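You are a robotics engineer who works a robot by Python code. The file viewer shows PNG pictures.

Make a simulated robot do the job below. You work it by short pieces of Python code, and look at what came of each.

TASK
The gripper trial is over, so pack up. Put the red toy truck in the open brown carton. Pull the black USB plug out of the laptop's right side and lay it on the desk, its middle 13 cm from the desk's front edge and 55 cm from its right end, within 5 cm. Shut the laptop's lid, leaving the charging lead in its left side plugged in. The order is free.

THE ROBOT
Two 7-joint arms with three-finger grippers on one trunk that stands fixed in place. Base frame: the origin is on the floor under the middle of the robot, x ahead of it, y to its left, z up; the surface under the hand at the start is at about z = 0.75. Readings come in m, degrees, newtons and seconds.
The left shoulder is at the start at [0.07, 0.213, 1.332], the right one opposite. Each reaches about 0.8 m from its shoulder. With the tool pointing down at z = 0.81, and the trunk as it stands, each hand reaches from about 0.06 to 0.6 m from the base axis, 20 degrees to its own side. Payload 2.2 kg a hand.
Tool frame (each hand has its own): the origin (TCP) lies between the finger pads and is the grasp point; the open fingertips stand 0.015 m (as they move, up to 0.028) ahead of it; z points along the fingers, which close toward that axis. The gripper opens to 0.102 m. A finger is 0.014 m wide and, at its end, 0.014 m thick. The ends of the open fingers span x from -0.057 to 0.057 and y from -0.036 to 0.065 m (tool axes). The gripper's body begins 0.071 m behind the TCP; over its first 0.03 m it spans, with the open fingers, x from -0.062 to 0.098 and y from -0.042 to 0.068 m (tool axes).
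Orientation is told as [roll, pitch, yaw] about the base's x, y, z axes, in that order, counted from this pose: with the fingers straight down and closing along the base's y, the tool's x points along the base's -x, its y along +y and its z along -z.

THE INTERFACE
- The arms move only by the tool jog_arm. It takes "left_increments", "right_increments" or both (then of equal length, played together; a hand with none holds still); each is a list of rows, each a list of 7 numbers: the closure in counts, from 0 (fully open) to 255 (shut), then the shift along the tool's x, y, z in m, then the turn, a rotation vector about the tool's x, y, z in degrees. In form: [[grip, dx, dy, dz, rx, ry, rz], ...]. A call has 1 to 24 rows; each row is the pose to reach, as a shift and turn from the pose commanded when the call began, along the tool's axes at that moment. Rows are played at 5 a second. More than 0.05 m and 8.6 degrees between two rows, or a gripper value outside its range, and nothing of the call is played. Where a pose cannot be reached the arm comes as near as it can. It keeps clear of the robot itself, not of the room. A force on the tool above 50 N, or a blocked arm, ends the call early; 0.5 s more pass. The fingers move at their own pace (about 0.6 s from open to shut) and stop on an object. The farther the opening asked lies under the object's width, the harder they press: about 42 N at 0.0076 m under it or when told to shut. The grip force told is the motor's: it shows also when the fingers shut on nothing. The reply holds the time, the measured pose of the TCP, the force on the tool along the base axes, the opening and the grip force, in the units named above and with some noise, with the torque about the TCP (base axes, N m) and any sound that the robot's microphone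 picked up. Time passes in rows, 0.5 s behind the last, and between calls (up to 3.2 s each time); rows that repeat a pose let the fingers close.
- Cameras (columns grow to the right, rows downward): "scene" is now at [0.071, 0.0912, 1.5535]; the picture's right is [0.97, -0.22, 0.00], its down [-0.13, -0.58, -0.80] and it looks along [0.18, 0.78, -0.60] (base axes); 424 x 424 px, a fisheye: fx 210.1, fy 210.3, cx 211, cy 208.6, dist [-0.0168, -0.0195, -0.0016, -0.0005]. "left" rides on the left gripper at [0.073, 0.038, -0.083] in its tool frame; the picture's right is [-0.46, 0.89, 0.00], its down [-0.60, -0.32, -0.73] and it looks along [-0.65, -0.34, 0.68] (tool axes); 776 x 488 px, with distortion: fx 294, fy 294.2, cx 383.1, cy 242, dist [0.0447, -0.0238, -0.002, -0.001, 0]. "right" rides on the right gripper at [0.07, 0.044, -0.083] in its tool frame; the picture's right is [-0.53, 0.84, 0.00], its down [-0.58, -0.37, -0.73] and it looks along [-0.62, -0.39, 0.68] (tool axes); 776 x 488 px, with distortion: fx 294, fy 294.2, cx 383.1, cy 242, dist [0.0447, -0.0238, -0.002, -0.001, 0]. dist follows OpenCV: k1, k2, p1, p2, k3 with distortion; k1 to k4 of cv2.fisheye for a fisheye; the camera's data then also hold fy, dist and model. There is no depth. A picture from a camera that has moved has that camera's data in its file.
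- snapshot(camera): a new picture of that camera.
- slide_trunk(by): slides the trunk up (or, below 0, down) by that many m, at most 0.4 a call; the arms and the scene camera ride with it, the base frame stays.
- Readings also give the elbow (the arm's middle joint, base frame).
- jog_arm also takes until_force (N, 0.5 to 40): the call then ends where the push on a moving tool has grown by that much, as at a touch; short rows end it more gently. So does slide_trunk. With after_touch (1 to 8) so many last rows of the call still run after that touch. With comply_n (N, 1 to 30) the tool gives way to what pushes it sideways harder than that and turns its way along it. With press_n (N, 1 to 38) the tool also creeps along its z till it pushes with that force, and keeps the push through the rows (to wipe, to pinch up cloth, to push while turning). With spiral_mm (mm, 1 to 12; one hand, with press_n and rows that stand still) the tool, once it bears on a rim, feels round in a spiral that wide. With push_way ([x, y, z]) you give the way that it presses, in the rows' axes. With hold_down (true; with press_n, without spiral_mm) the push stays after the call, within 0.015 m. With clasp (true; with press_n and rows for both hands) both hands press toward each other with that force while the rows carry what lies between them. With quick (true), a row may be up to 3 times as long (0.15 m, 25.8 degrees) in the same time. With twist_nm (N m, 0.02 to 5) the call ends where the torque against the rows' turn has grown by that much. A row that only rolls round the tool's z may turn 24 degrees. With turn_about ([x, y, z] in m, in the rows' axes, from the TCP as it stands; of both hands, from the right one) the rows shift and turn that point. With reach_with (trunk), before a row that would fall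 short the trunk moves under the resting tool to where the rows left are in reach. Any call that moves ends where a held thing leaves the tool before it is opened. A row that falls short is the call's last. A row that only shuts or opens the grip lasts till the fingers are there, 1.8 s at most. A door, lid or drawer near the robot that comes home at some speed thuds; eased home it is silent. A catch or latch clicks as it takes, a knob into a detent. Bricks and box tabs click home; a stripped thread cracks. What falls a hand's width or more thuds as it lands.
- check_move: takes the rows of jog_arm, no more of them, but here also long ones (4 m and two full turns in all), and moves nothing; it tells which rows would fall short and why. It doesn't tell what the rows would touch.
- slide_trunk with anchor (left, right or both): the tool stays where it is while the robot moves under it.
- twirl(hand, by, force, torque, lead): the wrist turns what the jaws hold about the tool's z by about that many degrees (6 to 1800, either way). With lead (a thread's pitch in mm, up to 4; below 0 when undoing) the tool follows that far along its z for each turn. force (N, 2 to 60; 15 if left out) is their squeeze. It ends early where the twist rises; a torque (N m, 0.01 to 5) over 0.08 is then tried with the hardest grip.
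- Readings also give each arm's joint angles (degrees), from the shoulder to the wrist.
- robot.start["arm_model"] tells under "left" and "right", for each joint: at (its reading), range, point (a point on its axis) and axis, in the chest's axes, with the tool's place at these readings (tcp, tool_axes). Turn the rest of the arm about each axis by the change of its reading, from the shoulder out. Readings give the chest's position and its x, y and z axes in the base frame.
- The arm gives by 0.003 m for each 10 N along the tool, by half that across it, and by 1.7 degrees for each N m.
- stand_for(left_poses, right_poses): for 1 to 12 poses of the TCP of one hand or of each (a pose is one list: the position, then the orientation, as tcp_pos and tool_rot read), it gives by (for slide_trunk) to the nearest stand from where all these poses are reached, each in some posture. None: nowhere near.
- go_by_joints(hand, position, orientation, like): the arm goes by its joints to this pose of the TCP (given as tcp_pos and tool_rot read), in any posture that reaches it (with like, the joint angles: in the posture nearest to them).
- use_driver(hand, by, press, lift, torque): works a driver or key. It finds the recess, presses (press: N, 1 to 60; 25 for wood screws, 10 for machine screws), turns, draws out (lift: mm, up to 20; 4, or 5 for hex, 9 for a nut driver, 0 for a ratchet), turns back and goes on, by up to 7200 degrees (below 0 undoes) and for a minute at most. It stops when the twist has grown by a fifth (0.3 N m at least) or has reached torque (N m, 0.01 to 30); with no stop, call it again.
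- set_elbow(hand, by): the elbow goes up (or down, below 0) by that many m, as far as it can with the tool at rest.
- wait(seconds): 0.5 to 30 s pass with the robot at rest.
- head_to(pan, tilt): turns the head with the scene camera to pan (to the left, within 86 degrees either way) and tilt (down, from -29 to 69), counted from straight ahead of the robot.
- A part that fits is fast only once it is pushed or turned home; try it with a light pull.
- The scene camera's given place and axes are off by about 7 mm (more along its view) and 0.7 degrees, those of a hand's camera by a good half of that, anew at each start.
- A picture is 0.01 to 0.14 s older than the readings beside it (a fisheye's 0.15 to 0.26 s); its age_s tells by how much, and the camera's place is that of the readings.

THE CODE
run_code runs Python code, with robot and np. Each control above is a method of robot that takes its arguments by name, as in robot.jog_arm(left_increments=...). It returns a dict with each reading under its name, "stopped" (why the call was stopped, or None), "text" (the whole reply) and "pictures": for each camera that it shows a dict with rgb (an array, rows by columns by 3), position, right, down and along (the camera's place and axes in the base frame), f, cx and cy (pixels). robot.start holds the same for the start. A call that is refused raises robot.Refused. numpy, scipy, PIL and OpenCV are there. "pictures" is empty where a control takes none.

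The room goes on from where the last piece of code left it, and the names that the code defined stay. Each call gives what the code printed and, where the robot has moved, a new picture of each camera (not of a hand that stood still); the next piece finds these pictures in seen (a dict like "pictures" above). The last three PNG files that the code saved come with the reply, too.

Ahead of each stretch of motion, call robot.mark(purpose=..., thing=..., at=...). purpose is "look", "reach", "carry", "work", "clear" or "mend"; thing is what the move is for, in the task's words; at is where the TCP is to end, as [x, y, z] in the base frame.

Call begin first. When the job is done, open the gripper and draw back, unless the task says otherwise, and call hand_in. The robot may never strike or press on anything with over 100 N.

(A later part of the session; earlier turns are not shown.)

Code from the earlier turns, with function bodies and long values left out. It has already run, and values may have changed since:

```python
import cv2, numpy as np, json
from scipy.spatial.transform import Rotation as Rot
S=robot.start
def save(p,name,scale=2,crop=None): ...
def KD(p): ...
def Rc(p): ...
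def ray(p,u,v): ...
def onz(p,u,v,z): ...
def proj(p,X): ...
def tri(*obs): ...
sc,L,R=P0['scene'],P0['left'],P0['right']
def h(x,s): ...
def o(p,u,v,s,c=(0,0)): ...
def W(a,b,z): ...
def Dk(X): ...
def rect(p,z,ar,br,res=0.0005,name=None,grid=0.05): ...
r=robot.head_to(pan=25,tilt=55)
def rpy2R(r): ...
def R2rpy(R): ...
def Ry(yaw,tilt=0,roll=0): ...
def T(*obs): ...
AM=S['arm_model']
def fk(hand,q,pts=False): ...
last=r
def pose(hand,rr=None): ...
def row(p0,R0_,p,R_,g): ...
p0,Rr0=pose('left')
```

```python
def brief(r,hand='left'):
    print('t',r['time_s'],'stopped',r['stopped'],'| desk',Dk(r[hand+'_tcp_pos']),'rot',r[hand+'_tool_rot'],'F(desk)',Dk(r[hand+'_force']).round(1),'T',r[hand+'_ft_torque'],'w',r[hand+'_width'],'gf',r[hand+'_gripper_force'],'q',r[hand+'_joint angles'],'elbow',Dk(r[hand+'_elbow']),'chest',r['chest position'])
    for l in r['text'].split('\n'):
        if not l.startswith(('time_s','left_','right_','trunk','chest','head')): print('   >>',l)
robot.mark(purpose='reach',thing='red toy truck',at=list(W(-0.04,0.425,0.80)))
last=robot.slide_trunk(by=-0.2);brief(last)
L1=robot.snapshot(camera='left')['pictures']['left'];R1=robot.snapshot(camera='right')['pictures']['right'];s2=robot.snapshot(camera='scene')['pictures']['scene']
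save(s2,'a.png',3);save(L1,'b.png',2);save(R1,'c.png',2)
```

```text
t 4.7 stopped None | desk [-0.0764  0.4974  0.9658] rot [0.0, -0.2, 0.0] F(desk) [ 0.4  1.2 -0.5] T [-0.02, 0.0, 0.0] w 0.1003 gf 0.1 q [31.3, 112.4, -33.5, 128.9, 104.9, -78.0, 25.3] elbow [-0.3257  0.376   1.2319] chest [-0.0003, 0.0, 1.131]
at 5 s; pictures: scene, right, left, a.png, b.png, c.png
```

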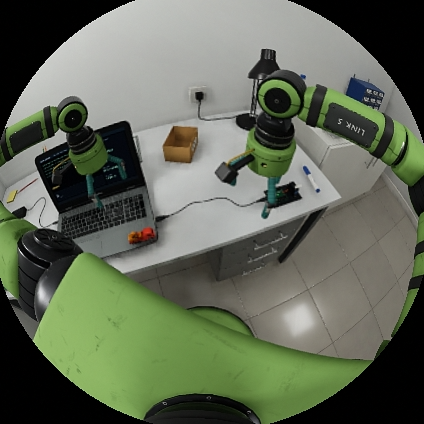

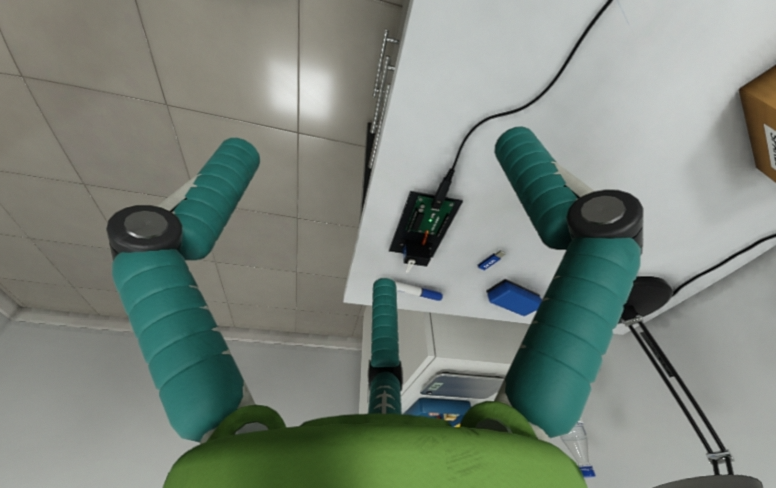

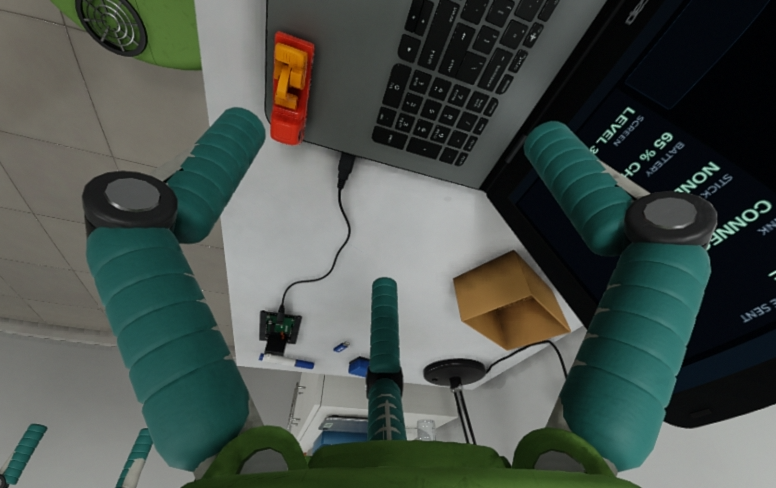

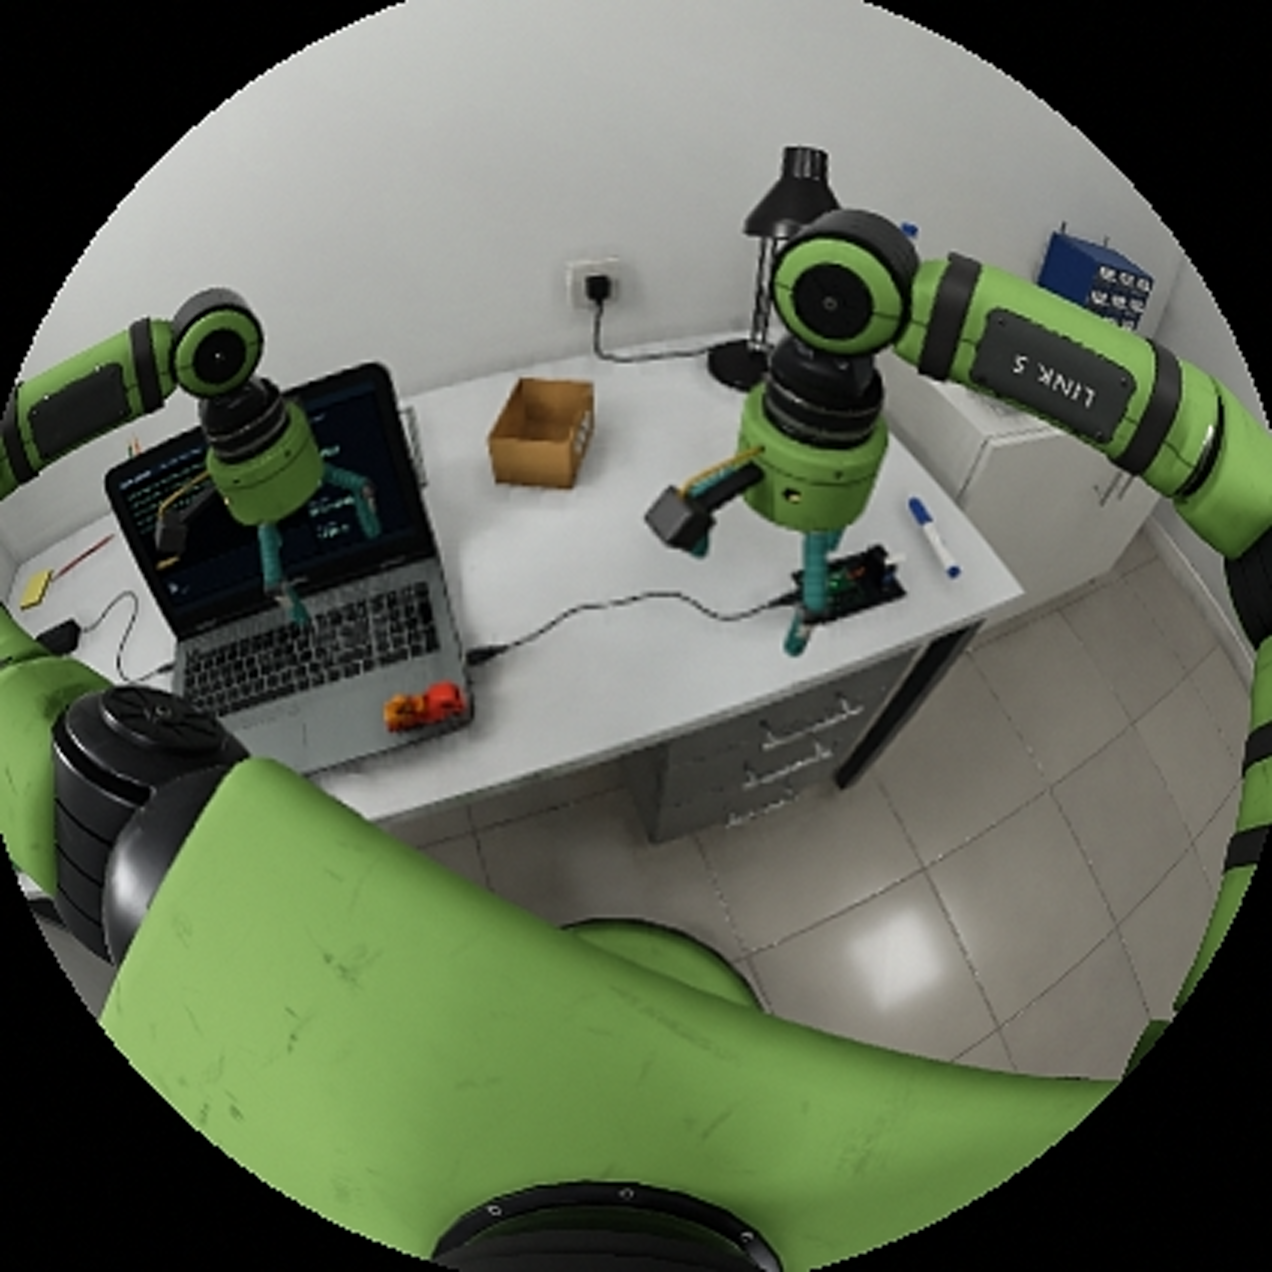

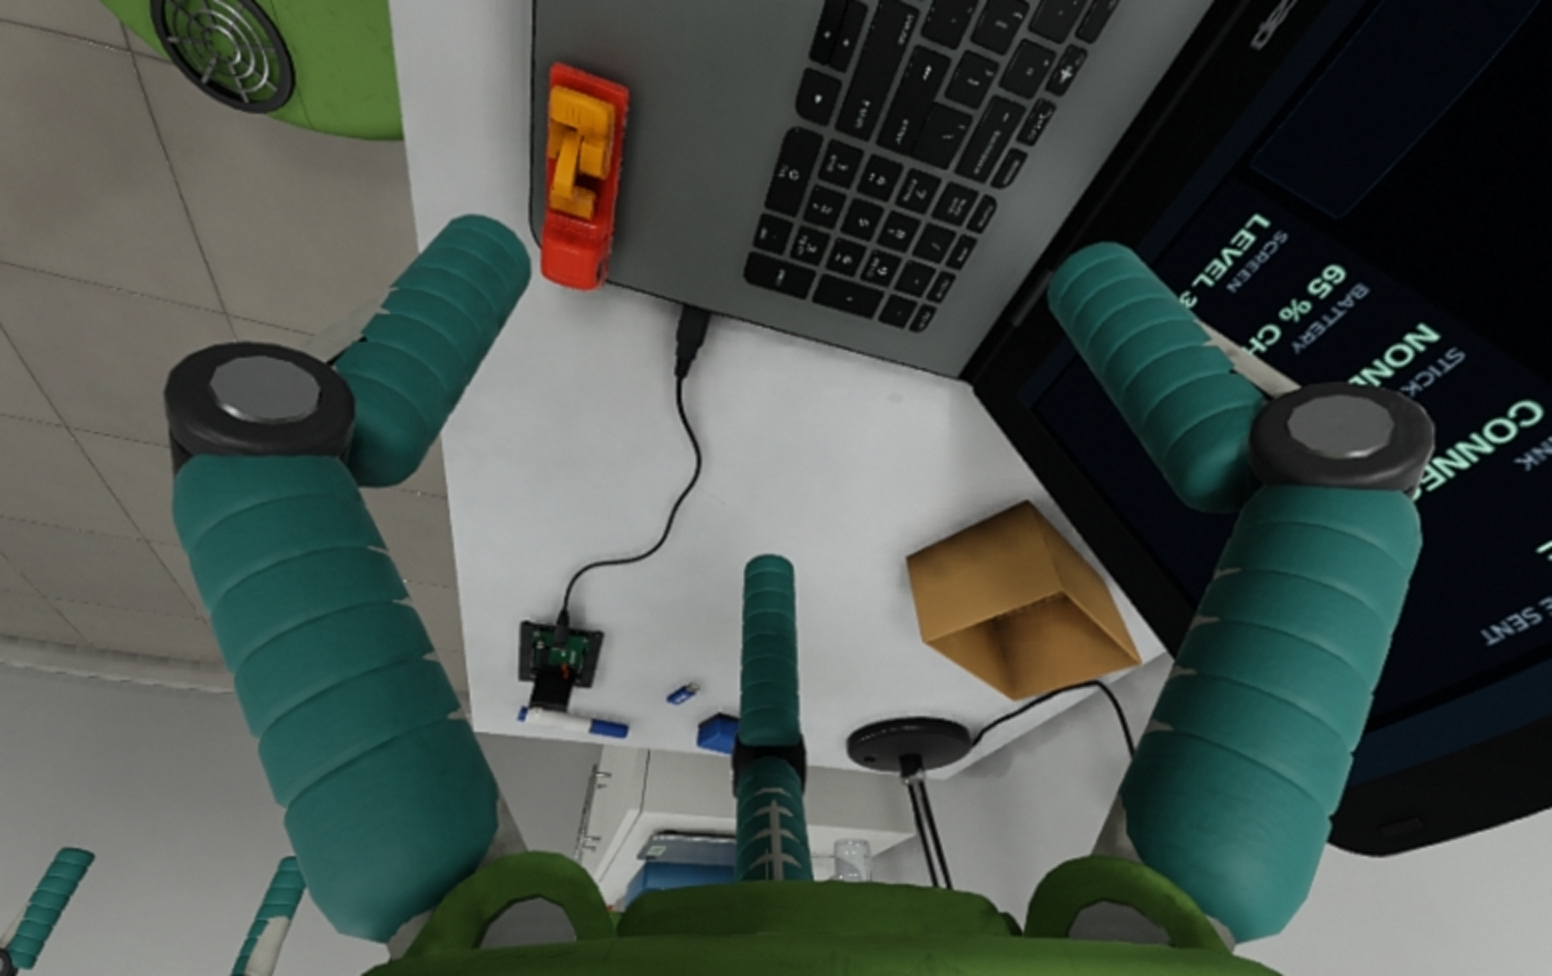

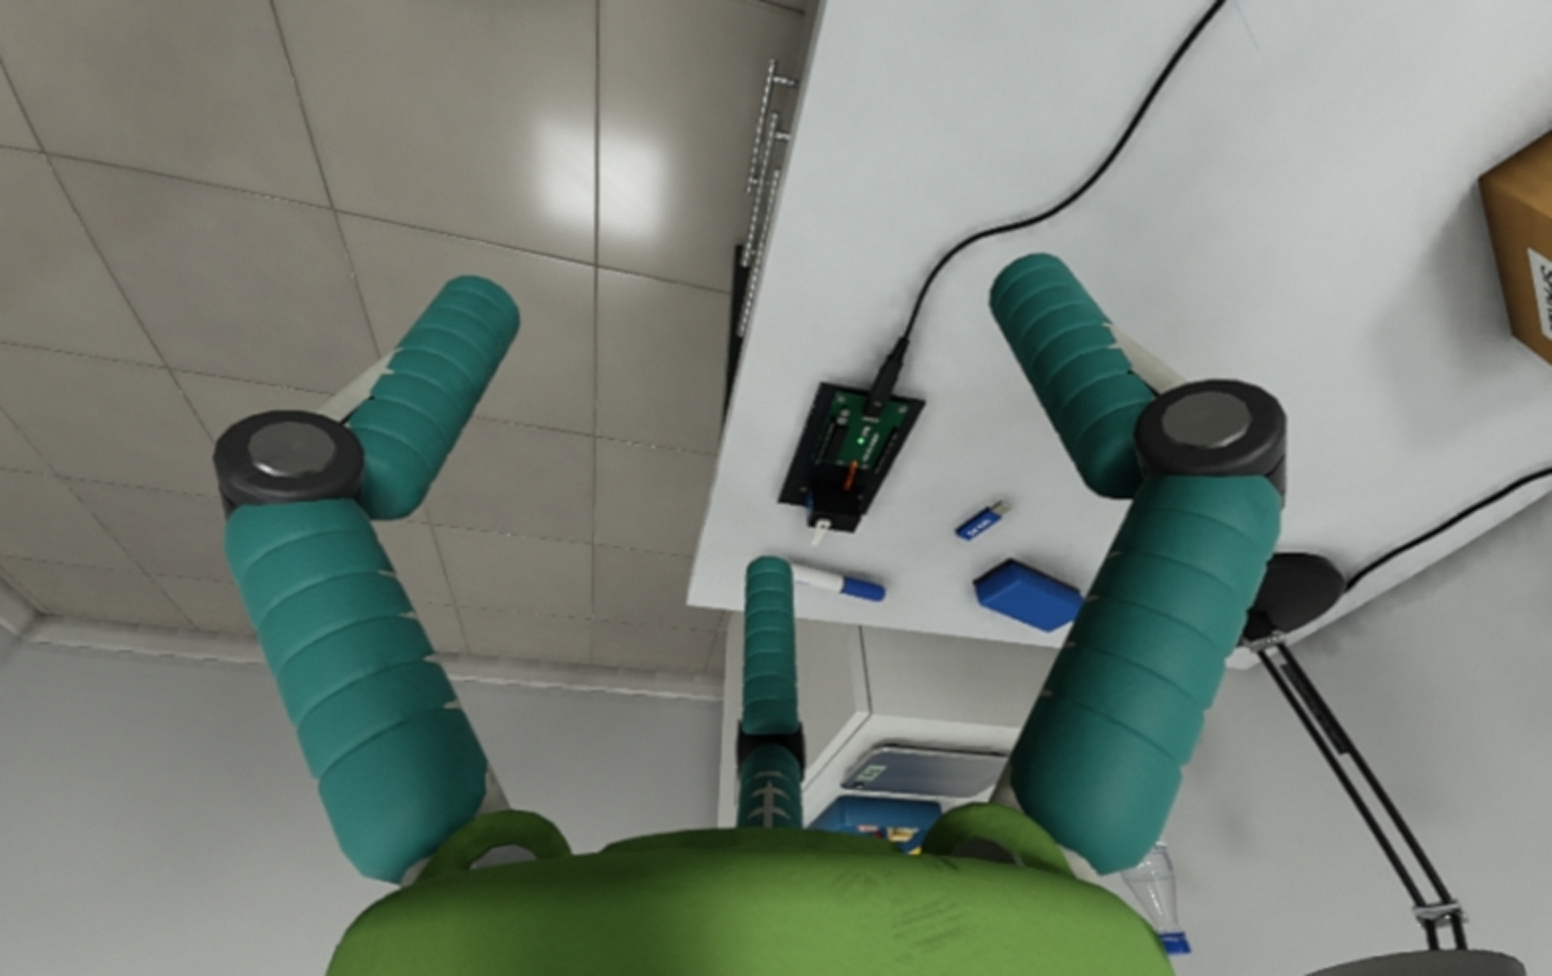

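```python
print('key corner',T(o(L,751,141,2),o(L1,744,281,2)),T(o(L,876,186,2),o(L1,928,333,2)))
print('hinge',T(o(L,903,225,2),o(L1,960,381,2)))
print('plug end',T(o(L,704,226,2),o(L1,681,377,2)))
print('cab front',T(o(L,635,138,2),o(L1,570,288,2)))
print('bucket',T(o(L,638,80,2),o(L1,571,215,2)))
print('desk c',T(o(L,518,599,2),o(L1,473,731,2)),T(o(R,701,471,2),o(R1,688,604,2)))
print('carton',T(o(L,963,524,2),o(L1,1012,700,2)),T(o(L,1055,479,2),o(L1,1140,663,2)),T(o(L,886,458,2),o(L1,923,642,2)),T(o(L,986,400,2),o(L1,1062,590,2)),T(o(L,876,408,2),o(L1,907,557,2)),T(o(L,966,350,2),o(L1,1028,501,2)))
rect(L1,0.785,(-0.13,0.1),(0.36,0.54),0.0002,'a.png',0.01);
save(L1,'b.png',7,(250,20,380,200))
save(s2,'c.png',12,(115,205,185,255))
```

```text
key corner (array([-0.0129,  0.5058,  0.7731]), [0.0006, 0.0006]) (array([-0.015 ,  0.6043,  0.7785]), [0.002, 0.002])
hinge (array([0.0043, 0.6349, 0.7825]), [0.001, 0.001])
plug end (array([0.0595, 0.4873, 0.7657]), [0.0009, 0.0009])
cab front (array([0.0031, 0.4279, 0.7947]), [0.0004, 0.0004])
bucket (array([-0.0298,  0.4255,  0.7924]), [0.0009, 0.0009])
desk c (array([0.713 , 0.342 , 0.7519]), [0.0001, 0.0001]) (array([0.7188, 0.3442, 0.7519]), [0.0002, 0.0002])
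carton (array([0.2674, 0.8327, 0.8309]), [0.0009, 0.0009]) (array([0.1735, 0.8819, 0.8329]), [0.0002, 0.0002]) (array([0.1986, 0.7073, 0.8306]), [0.0006, 0.0006]) (array([0.1059, 0.7596, 0.8315]), [0.0004, 0.0004]) (array([0.2014, 0.7095, 0.7496]), [0.0012, 0.0012]) (array([0.106 , 0.7606, 0.753 ]), [0.0011, 0.0011])
at 5 s; pictures: a.png, b.png, c.png
```

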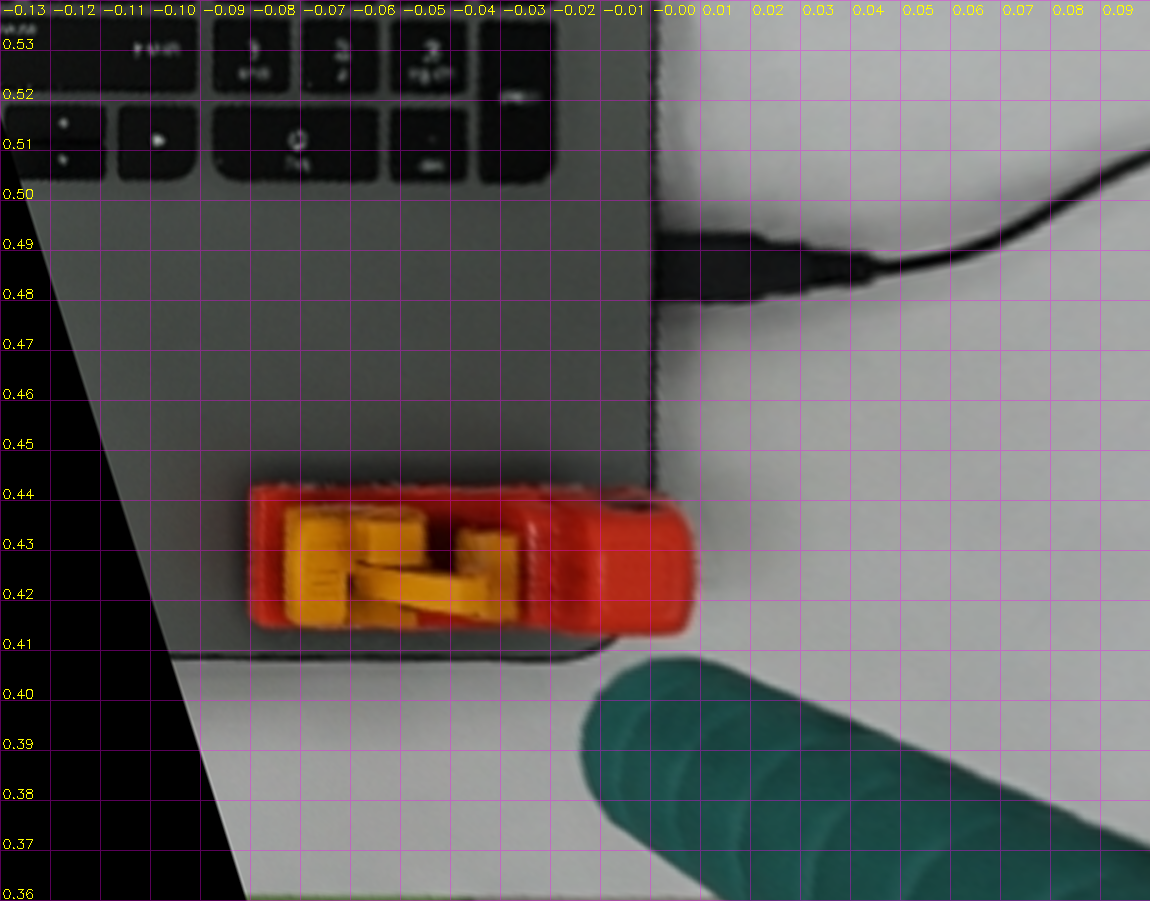

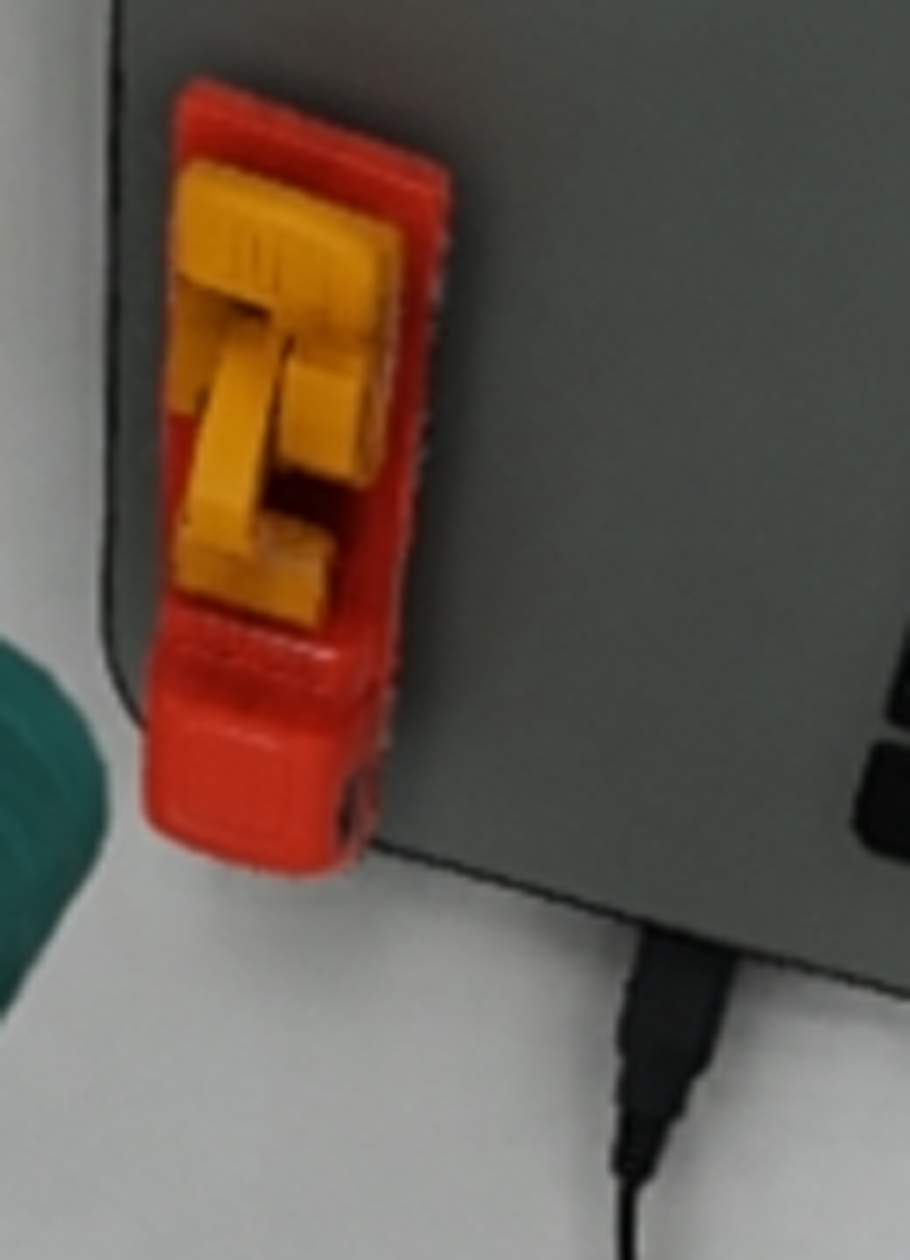

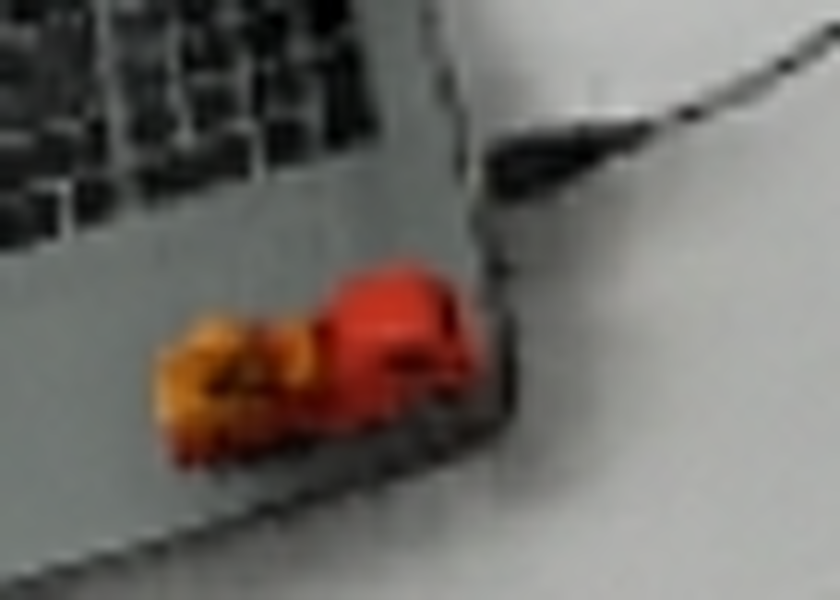

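```python
from scipy.spatial.transform import Slerp, RotationSpline
from scipy.interpolate import PchipInterpolator
G={'left':0,'right':0}
def path(hand,wps,g=None,step=0.03,astep=7.0,n=None,start=None,gwin=(0,1),ease=0.6):
    p0,R_0=start or pose(hand)
    Ps=[p0]+[np.array(w[0],float) for w in wps];Rs=[R_0]+[w[1] for w in wps]
    d=[max(np.linalg.norm(Ps[i+1]-Ps[i])/step,np.degrees(Rot.from_matrix(Rs[i].T@Rs[i+1]).magnitude())/astep,1e-3) for i in range(len(wps))]
    s=np.r_[0,np.cumsum(d)];tot=s[-1];s=s/tot
    fp=PchipInterpolator(s,np.array(Ps))
    rv=np.array([Rot.from_matrix(R_0.T@x).as_rotvec() for x in Rs]);fr=PchipInterpolator(s,rv)
    g0=G[hand];g=g0 if g is None else g
    n=n or max(2,int(np.ceil(tot*1.2)))
    while True:
        u=np.arange(1,n+1)/n;uu=(1-ease)*u+ease*(0.5-0.5*np.cos(np.pi*u))
        rows=[row(p0,R_0,fp(x),R_0@Rot.from_rotvec(fr(x)).as_matrix(),round(g0+(g-g0)*np.clip((y-gwin[0])/(gwin[1]-gwin[0]),0,1))) for x,y in zip(uu,u)]
        A=np.vstack([np.zeros(7),rows]);rr=Rot.from_rotvec(A[:,4:],degrees=True)
        if np.linalg.norm(np.diff(A[:,1:4],axis=0),axis=1).max()<0.049 and np.degrees((rr[:-1].inv()*rr[1:]).magnitude()).max()<8.4 and np.linalg.norm(np.diff(A[:,4:],axis=0),axis=1).max()<8.5: break
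        n+=1
    return rows
def chk(hand,rows): return robot.check_move(**{hand+'_increments':rows})['text']
def play(hand,rows,force=False,**kw):
    global last
    c=chk(hand,rows)
    if 'every row' not in c:
        print(c)
        if not force: raise Exception('not in reach')
    last=robot.jog_arm(**{hand+'_increments':rows},**kw);G[hand]=rows[-1][0];print(len(rows),'rows',end=' ');brief(last,hand);return last
def snap(c): return robot.snapshot(camera=c)['pictures'][c]
Rg=Ry(-45,10)
tip=W(-0.038,0.4215,0.778)
pg=tip-Rg[:,2]*0.028
robot.mark(purpose='reach',thing='red toy truck',at=list(pg))
play('left',path('left',[(pg-Rg[:,2]*0.055,Rg)],g=110,gwin=(0,0.7)))
L2=snap('left');save(L2,'a.png',2)
```

```text
left hand would fall short: row 8 (row 8: joint 4 at its end (1 is at the shoulder); short by 0.011 m and 3.0 degrees; the last pose is in reach with the trunk moved by 0.05 m; with reach_with the robot looks for a place from which the rows are in reach)
Traceback (most recent call last):
  File "code10", line 34, in <module>
    play('left',path('left',[(pg-Rg[:,2]*0.055,Rg)],g=110,gwin=(0,0.7)))
    ~~~~^^^^^^^^^^^^^^^^^^^^^^^^^^^^^^^^^^^^^^^^^^^^^^^^^^^^^^^^^^^^^^^^
  File "code10", line 27, in play
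    if not force: raise Exception('not in reach')
                  ^^^^^^^^^^^^^^^^^^^^^^^^^^^^^^^
Exception: not in reach
at 5 s; pictures: scene
```

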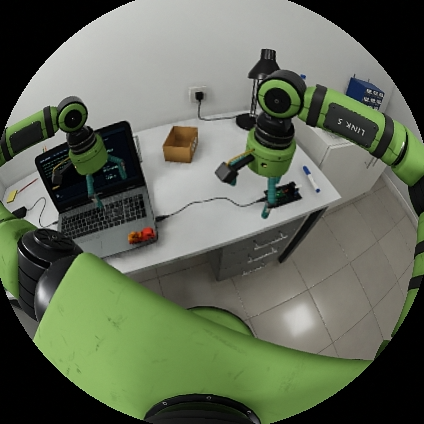

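```python
def wd(p,R_,hand='left',dz=0):
    sh=np.array(last['chest position'])+np.array(AM[hand]['point'][1])+[0,0,dz]
    return round(float(np.linalg.norm(p-R_[:,2]*0.2135-sh)),4)
for t,roll,da,db,hh in [(10,0,0,0,0.0),(10,0,0,0,0.04),(10,0,0,0.008,0.045),(10,-4,0,0.005,0.045),(10,-4,0,0.005,0.055),(5,0,0,0,0.045),(10,-3,0,0,0)]:
    Rh=Ry(-45,t,roll);ph=pg-Rg[:,2]*hh+W(da,db,0)
    print(t,roll,db,hh,Dk(Rh[:,2]),wd(ph,Rh),chk('left',path('left',[(ph,Rh)]))[:150],'|',chk('left',path('left',[(ph,Rh),(pg-[0,0,0.001],Rg)]))[:150])
```

```text
10 0 0 0.0 [ 0.1736  0.     -0.9848] 0.2505 every row is in reach | every row is in reach
10 0 0 0.04 [ 0.1736  0.     -0.9848] 0.2345 every row is in reach | every row is in reach
10 0 0.008 0.045 [ 0.1736  0.     -0.9848] 0.2405 every row is in reach | every row is in reach
10 -4 0.005 0.045 [ 0.1732 -0.0698 -0.9824] 0.252 every row is in reach | every row is in reach
10 -4 0.005 0.055 [ 0.1732 -0.0698 -0.9824] 0.2493 every row is in reach | every row is in reach
5 0 0 0.045 [ 0.0872 -0.     -0.9962] 0.234 every row is in reach | every row is in reach
10 -3 0 0 [ 0.1734 -0.0523 -0.9835] 0.2605 every row is in reach | every row is in reach
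at 5 s; pictures: scene
```

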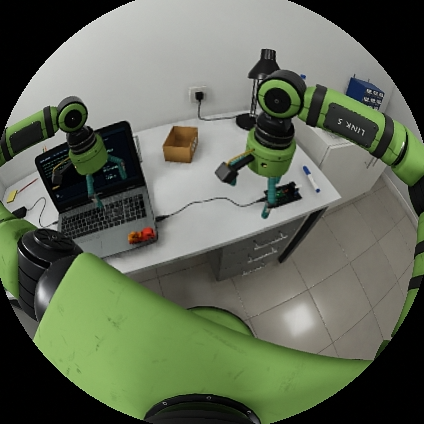

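```python
Rg=Ry(-45,11,-4)
tip=W(-0.038,0.4215,0.778)
pg=tip-Rg[:,2]*0.028
robot.mark(purpose='reach',thing='red toy truck',at=list(pg))
play('left',path('left',[(pg-Rg[:,2]*0.05,Rg)],g=110,gwin=(0,0.7)))
L2=snap('left');save(L2,'a.png',2)
```

```text
9 rows t 7.1 stopped None | desk [-0.0529  0.4278  0.8529] rot [-4.1, -10.6, -45.0] F(desk) [ 0.2  0.5 -0.4] T [-0.01, 0.01, 0.01] w 0.0571 gf 0.1 q [29.9, 109.5, -58.4, 140.2, 86.8, -49.9, -10.5] elbow [-0.3248  0.3885  1.2048] chest [-0.0003, 0.0, 1.131]
   >> left joints allow a turn about the tool's z of: [160.0, -180.0]
at 7 s; pictures: scene, left, a.png
```

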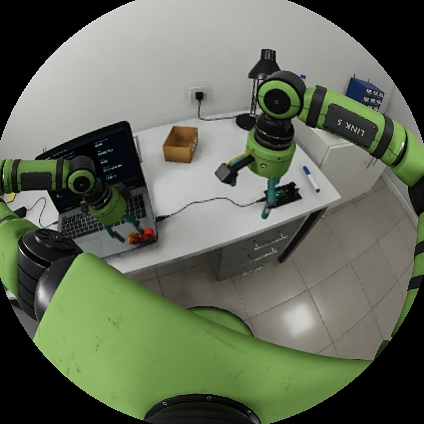

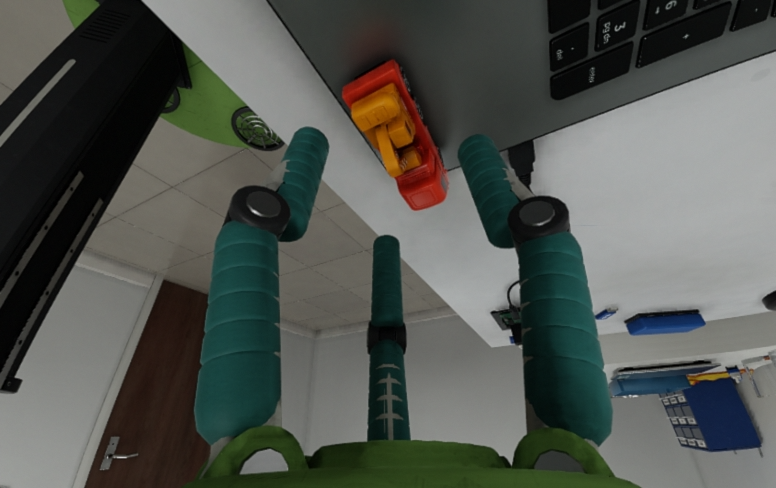

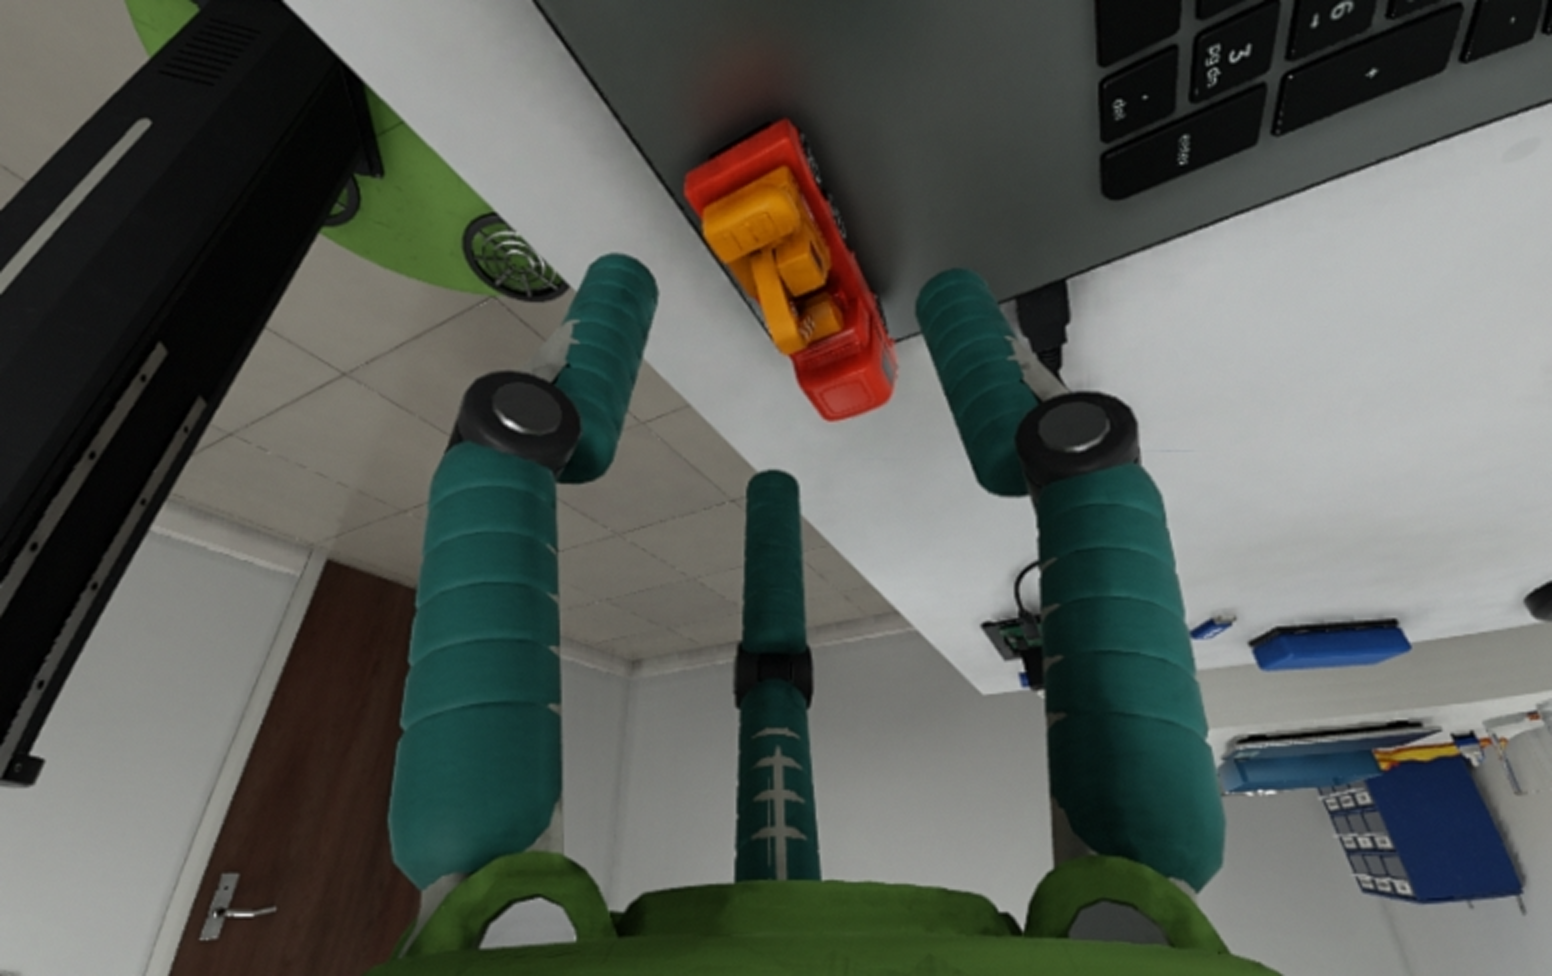

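```python
print('key corner',T(o(L1,744,281,2),o(L2,1102,202,2)),T(o(L1,808,300,2),o(L2,1259,152,2)),T(o(L1,874,319,2),o(L2,1450,82,2)))
print('plug',T(o(L1,713,313,2),o(L2,1067,280,2)))
print('rear R',T(o(L1,628,91,2),o(L2,796,143,2)),'rear L',T(o(L1,551,69,2),o(L2,688,198,2)))
print('cab',T(o(L1,570,265,2),o(L2,843,396,2)))
print('desk c',T(o(L,518,599,2),o(L1,473,731,2),o(L2,983,694,2)))
a=rect(L1,0.772,(-0.11,0.1),(0.38,0.6),0.0002,'a.png',0.01);b=rect(L2,0.772,(-0.11,0.1),(0.38,0.6),0.0002,'b.png',0.01)
def fingers(p,R_,w,zt):
    r=w/2+0.007
    return np.array([p+R_@np.array([r*np.cos(t),r*np.sin(t),zt]) for t in np.radians([-30,90,210])])
p,R_=pose('left')
for zt in (0.018,0.021,0.025,0.028): print(zt,(proj(L2,fingers(p,R_,0.0571,zt))*2+.5).round().tolist())
p,R_=pose('left',S)
for zt in (0.008,0.015): print(zt,(proj(L,fingers(p,R_,0.1003,zt))*2+.5).round().tolist())
```

```text
key corner (array([-0.0168,  0.5062,  0.7797]), [0.0006, 0.0006]) (array([-0.0203,  0.5365,  0.7877]), [0.0004, 0.0004]) (array([-0.0201,  0.5708,  0.7884]), [0.0009, 0.0009])
plug (array([0.0037, 0.496 , 0.7811]), [0.0009, 0.0009])
rear R (array([-0.087 ,  0.449 ,  0.8146]), [0.0029, 0.0029]) rear L (array([-0.0779,  0.4192,  0.7933]), [0.003, 0.003])
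cab (array([-0.0181,  0.4323,  0.8125]), [0.0015, 0.0015])
desk c (array([0.7189, 0.343 , 0.7491]), [0.002, 0.002, 0.0038])
0.018 [[614.0, 327.0], [928.0, 338.0], [763.0, 510.0]]
0.021 [[616.0, 319.0], [925.0, 329.0], [763.0, 501.0]]
0.025 [[619.0, 308.0], [921.0, 318.0], [763.0, 490.0]]
0.028 [[622.0, 300.0], [919.0, 311.0], [763.0, 482.0]]
0.008 [[484.0, 313.0], [1070.0, 335.0], [763.0, 599.0]]
0.015 [[497.0, 292.0], [1057.0, 313.0], [763.0, 577.0]]
at 7 s; pictures: a.png, b.png
```

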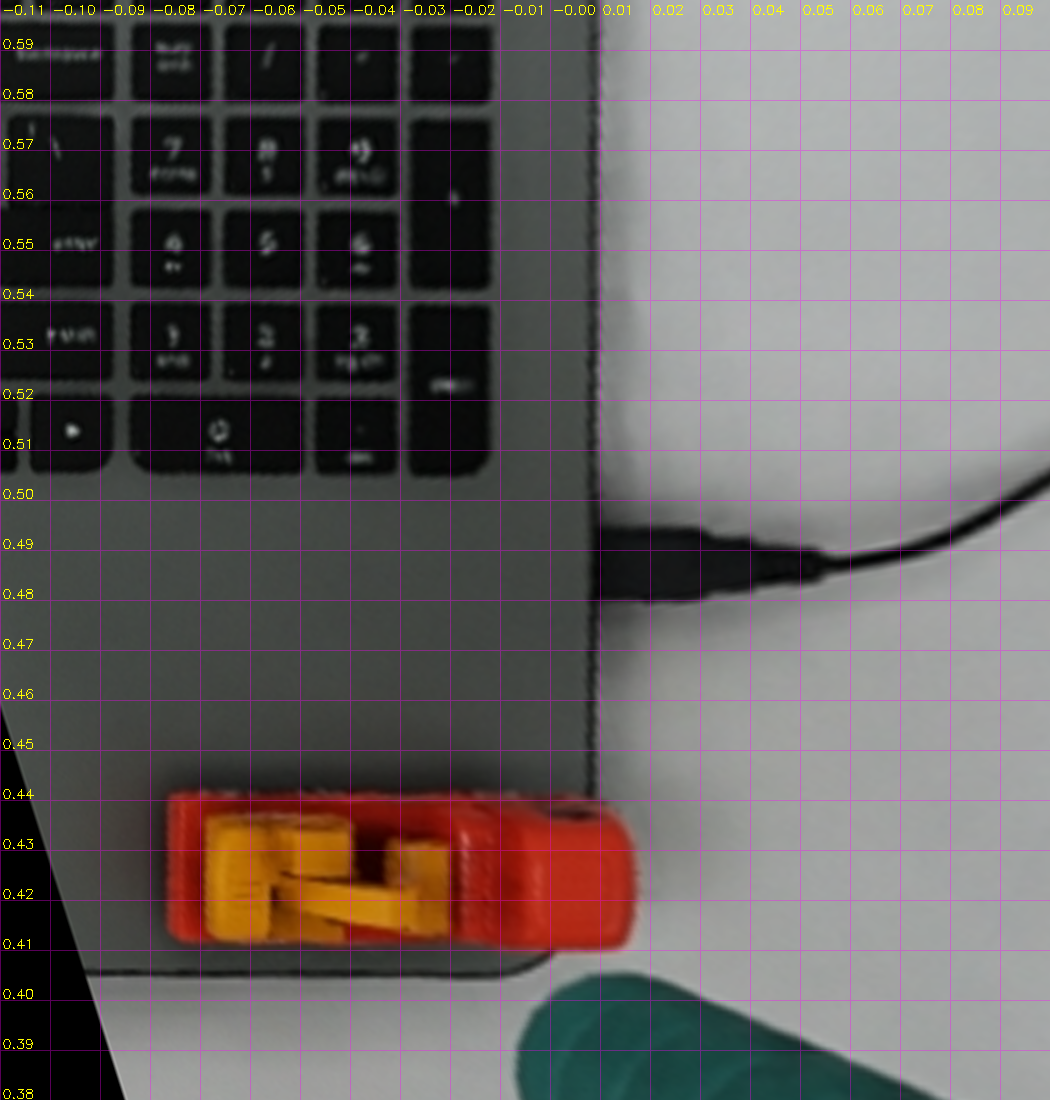

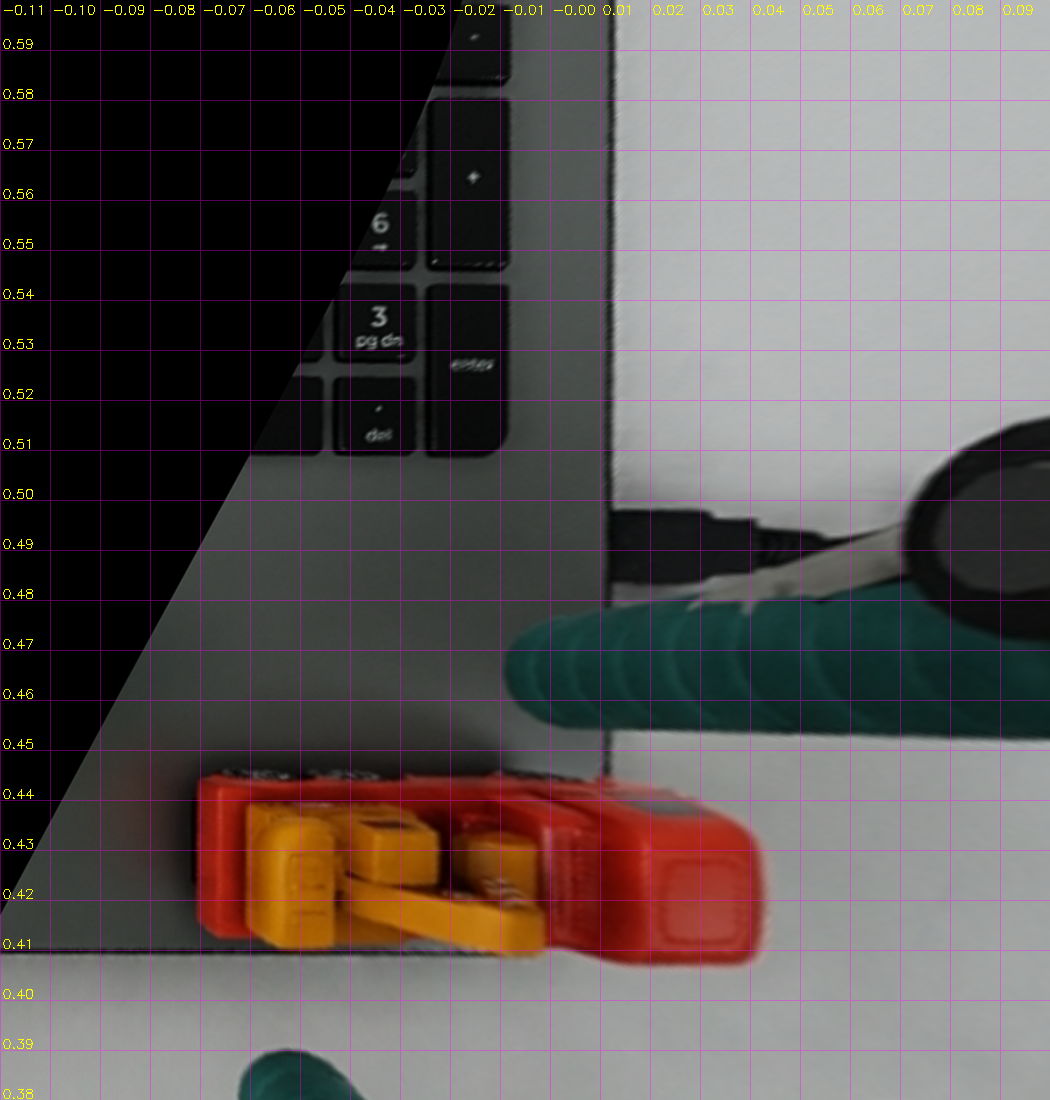

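```python
from scipy.optimize import least_squares
# matches on the keyboard by template matching in rectified pictures
ar=(-0.13,0.03);br=(0.49,0.62);res=0.0003;z0=0.773
ims=[cv2.cvtColor(rect(p,z0,ar,br,res,None,0),cv2.COLOR_RGB2GRAY) for p in (L,L1,L2)]
tracks=[]
for a_ in np.arange(-0.105,-0.005,0.0093):
  for b_ in np.arange(0.508,0.605,0.0093):
    x=int((a_-ar[0])/res);y=int((br[1]-b_)/res);hw=28;sr=24
    if min(x,y)-hw-sr<0 or y+hw+sr>=ims[1].shape[0]: continue
    t=ims[1][y-hw:y+hw+1,x-hw:x+hw+1]
    tr=[(L1,*proj(L1,W(ar[0]+x*res,br[1]-y*res,z0))[0])]
    for k,p in ((0,L),(2,L2)):
        s=ims[k][y-hw-sr:y+hw+sr+1,x-hw-sr:x+hw+sr+1]
        m=cv2.matchTemplate(s,t,cv2.TM_CCOEFF_NORMED);_,mv,_,(mx,my)=cv2.minMaxLoc(m)
        if mv<0.85 or mx in(0,2*sr) or my in(0,2*sr) or (s[my:my+2*hw+1,mx:mx+2*hw+1]==0).sum()>10: continue
        dx=0.5*(m[my,mx-1]-m[my,mx+1])/(m[my,mx-1]-2*m[my,mx]+m[my,mx+1]);dy=0.5*(m[my-1,mx]-m[my+1,mx])/(m[my-1,mx]-2*m[my,mx]+m[my+1,mx])
        tr.append((p,*proj(p,W(ar[0]+(x+mx+dx-sr)*res,br[1]-(y+my+dy-sr)*res,z0))[0]))
    if len(tr)>1: tracks.append(tr)
print(len(tracks),sum(len(t)==3 for t in tracks))
man=[[o(L,518,599,2),o(L1,473,731,2),o(L2,983,694,2)],[o(L,697,555,2),o(L1,682,692,2),o(L2,1213,628,2)],
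 [o(L,963,524,2),o(L1,1012,700,2)],[o(L,1055,479,2),o(L1,1140,663,2)],[o(L,886,458,2),o(L1,923,642,2)],[o(L,986,400,2),o(L1,1062,590,2)],[o(L,862,250,2),o(L1,895,398,2),o(L2,1519,151,2)]]
pS,RS=pose('left',S)
camt=dict(L);camt['position']=RS.T@(L['position']-pS)
for k in ('right','down','along'): camt[k]=RS.T@L[k]
print(camt['position'])
def cor(p,x):
    q=dict(p);R_=Rc(p);q['position']=p['position']+R_@x[:3];R2=R_@Rot.from_rotvec(x[3:6]).as_matrix()
    q['right'],q['down'],q['along']=R2.T;return q
def trix(obs):
    A=np.zeros((3,3));b=np.zeros(3)
    for p,u,v in obs:
        o_,d=ray(p,u,v);M=np.eye(3)-np.outer(d,d);A+=M;b+=M@o_
    return np.linalg.solve(A,b)
caps=[((264,389),(1340,425)),((528,409),(1074,429))]
def resid(x,usef=True):
    out=list(x[:3]/0.003)+list(x[3:6]/np.radians(0.4));C={}
    for ts,sg in ((tracks,0.7),(man,0.7)):
      for t in ts:
        ob=[]
        for p,u,v in t:
            if id(p) not in C: C[id(p)]=cor(p,x)
            ob.append((C[id(p)],u,v))
        X=trix(ob)
        for p,u,v in ob: out+=list((proj(p,X)[0]-[u,v])/sg)
    if usef:
        c=cor(camt,x)
        for i,(a,b) in enumerate(caps):
            r_,z_=x[6+2*i:8+2*i]
            uv=proj(c,[[r_*np.cos(t),r_*np.sin(t),z_] for t in np.radians([-30,90])])
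            out+=list(((uv-h(np.array([a,b]),2))/0.8).ravel())
        for w,zt,u in ((0.1003,0.008,769.5),(0.0571,0.02,773)):
            out.append((proj(c,fingers(np.zeros(3),np.eye(3),w,zt))[2,0]-h(u,2))/0.5)
    return np.array(out)
for usef in (False,True):
    sol=least_squares(resid,np.r_[np.zeros(6),0.065,-0.035,0.045,-0.025],args=(usef,),loss='soft_l1',x_scale=0.003,diff_step=None)
    xc=sol.x;print(usef,xc[:3],np.degrees(xc[3:6]),xc[6:],sol.cost,cor(camt,xc)['position'])
    Xs=np.array([Dk(trix([(cor(p,xc),u,v) for p,u,v in t])) for t in tracks]);print(Xs[:,2].mean(),Xs[:,2].std())
    print([Dk(trix([(cor(p,xc),u,v) for p,u,v in t])) for t in man])
    c=cor(camt,xc)
    for w,zt in ((0.1003,0.008),(0.1003,0.015),(0.0571,0.02),(0.0571,0.027)): print(w,zt,(proj(c,fingers(np.zeros(3),np.eye(3),w,zt))*2+.5).round().tolist())
```

```text
107 9
[ 0.0746  0.0375 -0.0803]
False [-0.0066  0.0042  0.0025] [-0.0076  0.7404  0.0648] [ 0.065 -0.035  0.045 -0.025] 12.83291247566877 [ 0.0735  0.0295 -0.0817]
0.7747629028206775 0.0007138592274922204
[array([0.7089, 0.35  , 0.7549]), array([0.5099, 0.5823, 0.7614]), array([0.2707, 0.835 , 0.8339]), array([0.1766, 0.884 , 0.8363]), array([0.2028, 0.7088, 0.8326]), array([0.1099, 0.761 , 0.8337]), array([0.0491, 0.6213, 0.7551])]
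0.1003 0.008 [[509.0, 282.0], [1108.0, 306.0], [780.0, 585.0]]
0.1003 0.015 [[521.0, 261.0], [1092.0, 285.0], [780.0, 564.0]]
0.0571 0.02 [[644.0, 309.0], [962.0, 321.0], [785.0, 499.0]]
0.0571 0.027 [[648.0, 290.0], [954.0, 303.0], [784.0, 480.0]]
True [-0.0047  0.0091 -0.0021] [-0.0211  0.9086 -0.0832] [ 0.0704 -0.036   0.0456 -0.0232] 16.74018812025061 [ 0.0726  0.0311 -0.0884]
0.7812389297855837 0.0007128913861294522
[array([0.7093, 0.3552, 0.7616]), array([0.5097, 0.5869, 0.7679]), array([0.2689, 0.8386, 0.8407]), array([0.1746, 0.8872, 0.8431]), array([0.2015, 0.7121, 0.8394]), array([0.1084, 0.764 , 0.8404]), array([0.0483, 0.6241, 0.7616])]
0.1003 0.008 [[507.0, 260.0], [1080.0, 287.0], [771.0, 564.0]]
0.1003 0.015 [[518.0, 241.0], [1066.0, 268.0], [770.0, 544.0]]
0.0571 0.02 [[637.0, 290.0], [943.0, 304.0], [775.0, 480.0]]
0.0571 0.027 [[642.0, 273.0], [936.0, 286.0], [774.0, 462.0]]
at 7 s; pictures: none, as the robot has not moved
```

```python
p,R_=pose('left');print(R_.T@(L2['position']-p),R_.T@L2['along'],camt['along'])
tipsobs=[(0.1003,[(476,267),(1100,293),(769,579)]),(0.0571,[(620,291),(956,306),(773,496)])]
def resid2(x):
    out=list(resid(x[:10],True));c=cor(camt,x)
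    dr,z0_,z1_=x[10:13]
    out+=[dr/0.001,(z0_-0.009)/0.001,(z1_-0.021)/0.002]
    for (w,uv),z_ in zip(tipsobs,(z0_,z1_)):
        out+=list(((proj(c,fingers(np.zeros(3),np.eye(3),w+2*dr,z_))-h(np.array(uv),2))/1.2).ravel())
    return np.array(out)
sol=least_squares(resid2,np.r_[np.zeros(6),0.065,-0.035,0.045,-0.025,0,0.009,0.021],x_scale=0.003)
xc=sol.x;print(xc[:3],np.degrees(xc[3:6]),xc[6:],sol.cost,cor(camt,xc)['position']);print(sol.fun[-25:].round(1))
Xs=np.array([Dk(trix([(cor(p,xc),u,v) for p,u,v in t])) for t in tracks]);print(Xs[:,2].mean(),Xs[:,2].std())
print([Dk(trix([(cor(p,xc),u,v) for p,u,v in t])) for t in man])
def C(p): return cor(p,xc)
Lc,L1c,L2c=C(L),C(L1),C(L2)
print('cab',T(o(L1c,570,265,2),o(L2c,843,396,2)))
print('bed rear',T(o(L1c,622,92,2),o(L2c,797,150,2)),T(o(L1c,553,72,2),o(L2c,690,200,2)))
zk=Xs[:,2].mean()
rect(L1c,zk,(-0.11,0.1),(0.38,0.54),0.0002,'a.png',0.01);b=rect(L2c,zk,(-0.11,0.1),(0.38,0.54),0.0002,'b.png',0.01)
save(L2,'c.png',5,(280,40,560,280))
```

```text
[ 0.0731  0.0377 -0.0827] [-0.6485 -0.3388  0.6817] [-0.6464 -0.339   0.6835]
[-0.0046  0.0061 -0.0005] [-0.0388  0.8992 -0.0817] [ 0.0712 -0.0321  0.0461 -0.0193  0.003   0.0081  0.0214] 37.6535748147538 [ 0.0733  0.0316 -0.0852]
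[-1.3 -0.7 -1.5  0.9 -0.9  0.4 -0.8 -0.3  1.1  1.7  3.  -0.9  0.2  3.2
 -0.8  1.3  0.2  0.4  1.   0.6  0.1  1.1  0.1  0.4 -0.4]
0.7778965253203011 0.0008367790062069749
[array([0.7086, 0.3551, 0.7586]), array([0.5089, 0.5867, 0.7648]), array([0.2682, 0.8385, 0.8376]), array([0.1739, 0.8871, 0.8399]), array([0.2008, 0.712 , 0.8362]), array([0.1077, 0.7639, 0.8372]), array([0.0473, 0.6237, 0.7589])]
cab (array([-0.0132,  0.4305,  0.8156]), [0.0009, 0.0009])
bed rear (array([-0.0793,  0.4445,  0.8108]), [0.0012, 0.0012]) (array([-0.075 ,  0.4184,  0.8008]), [0.0001, 0.0001])
at 7 s; pictures: a.png, b.png, c.png
```

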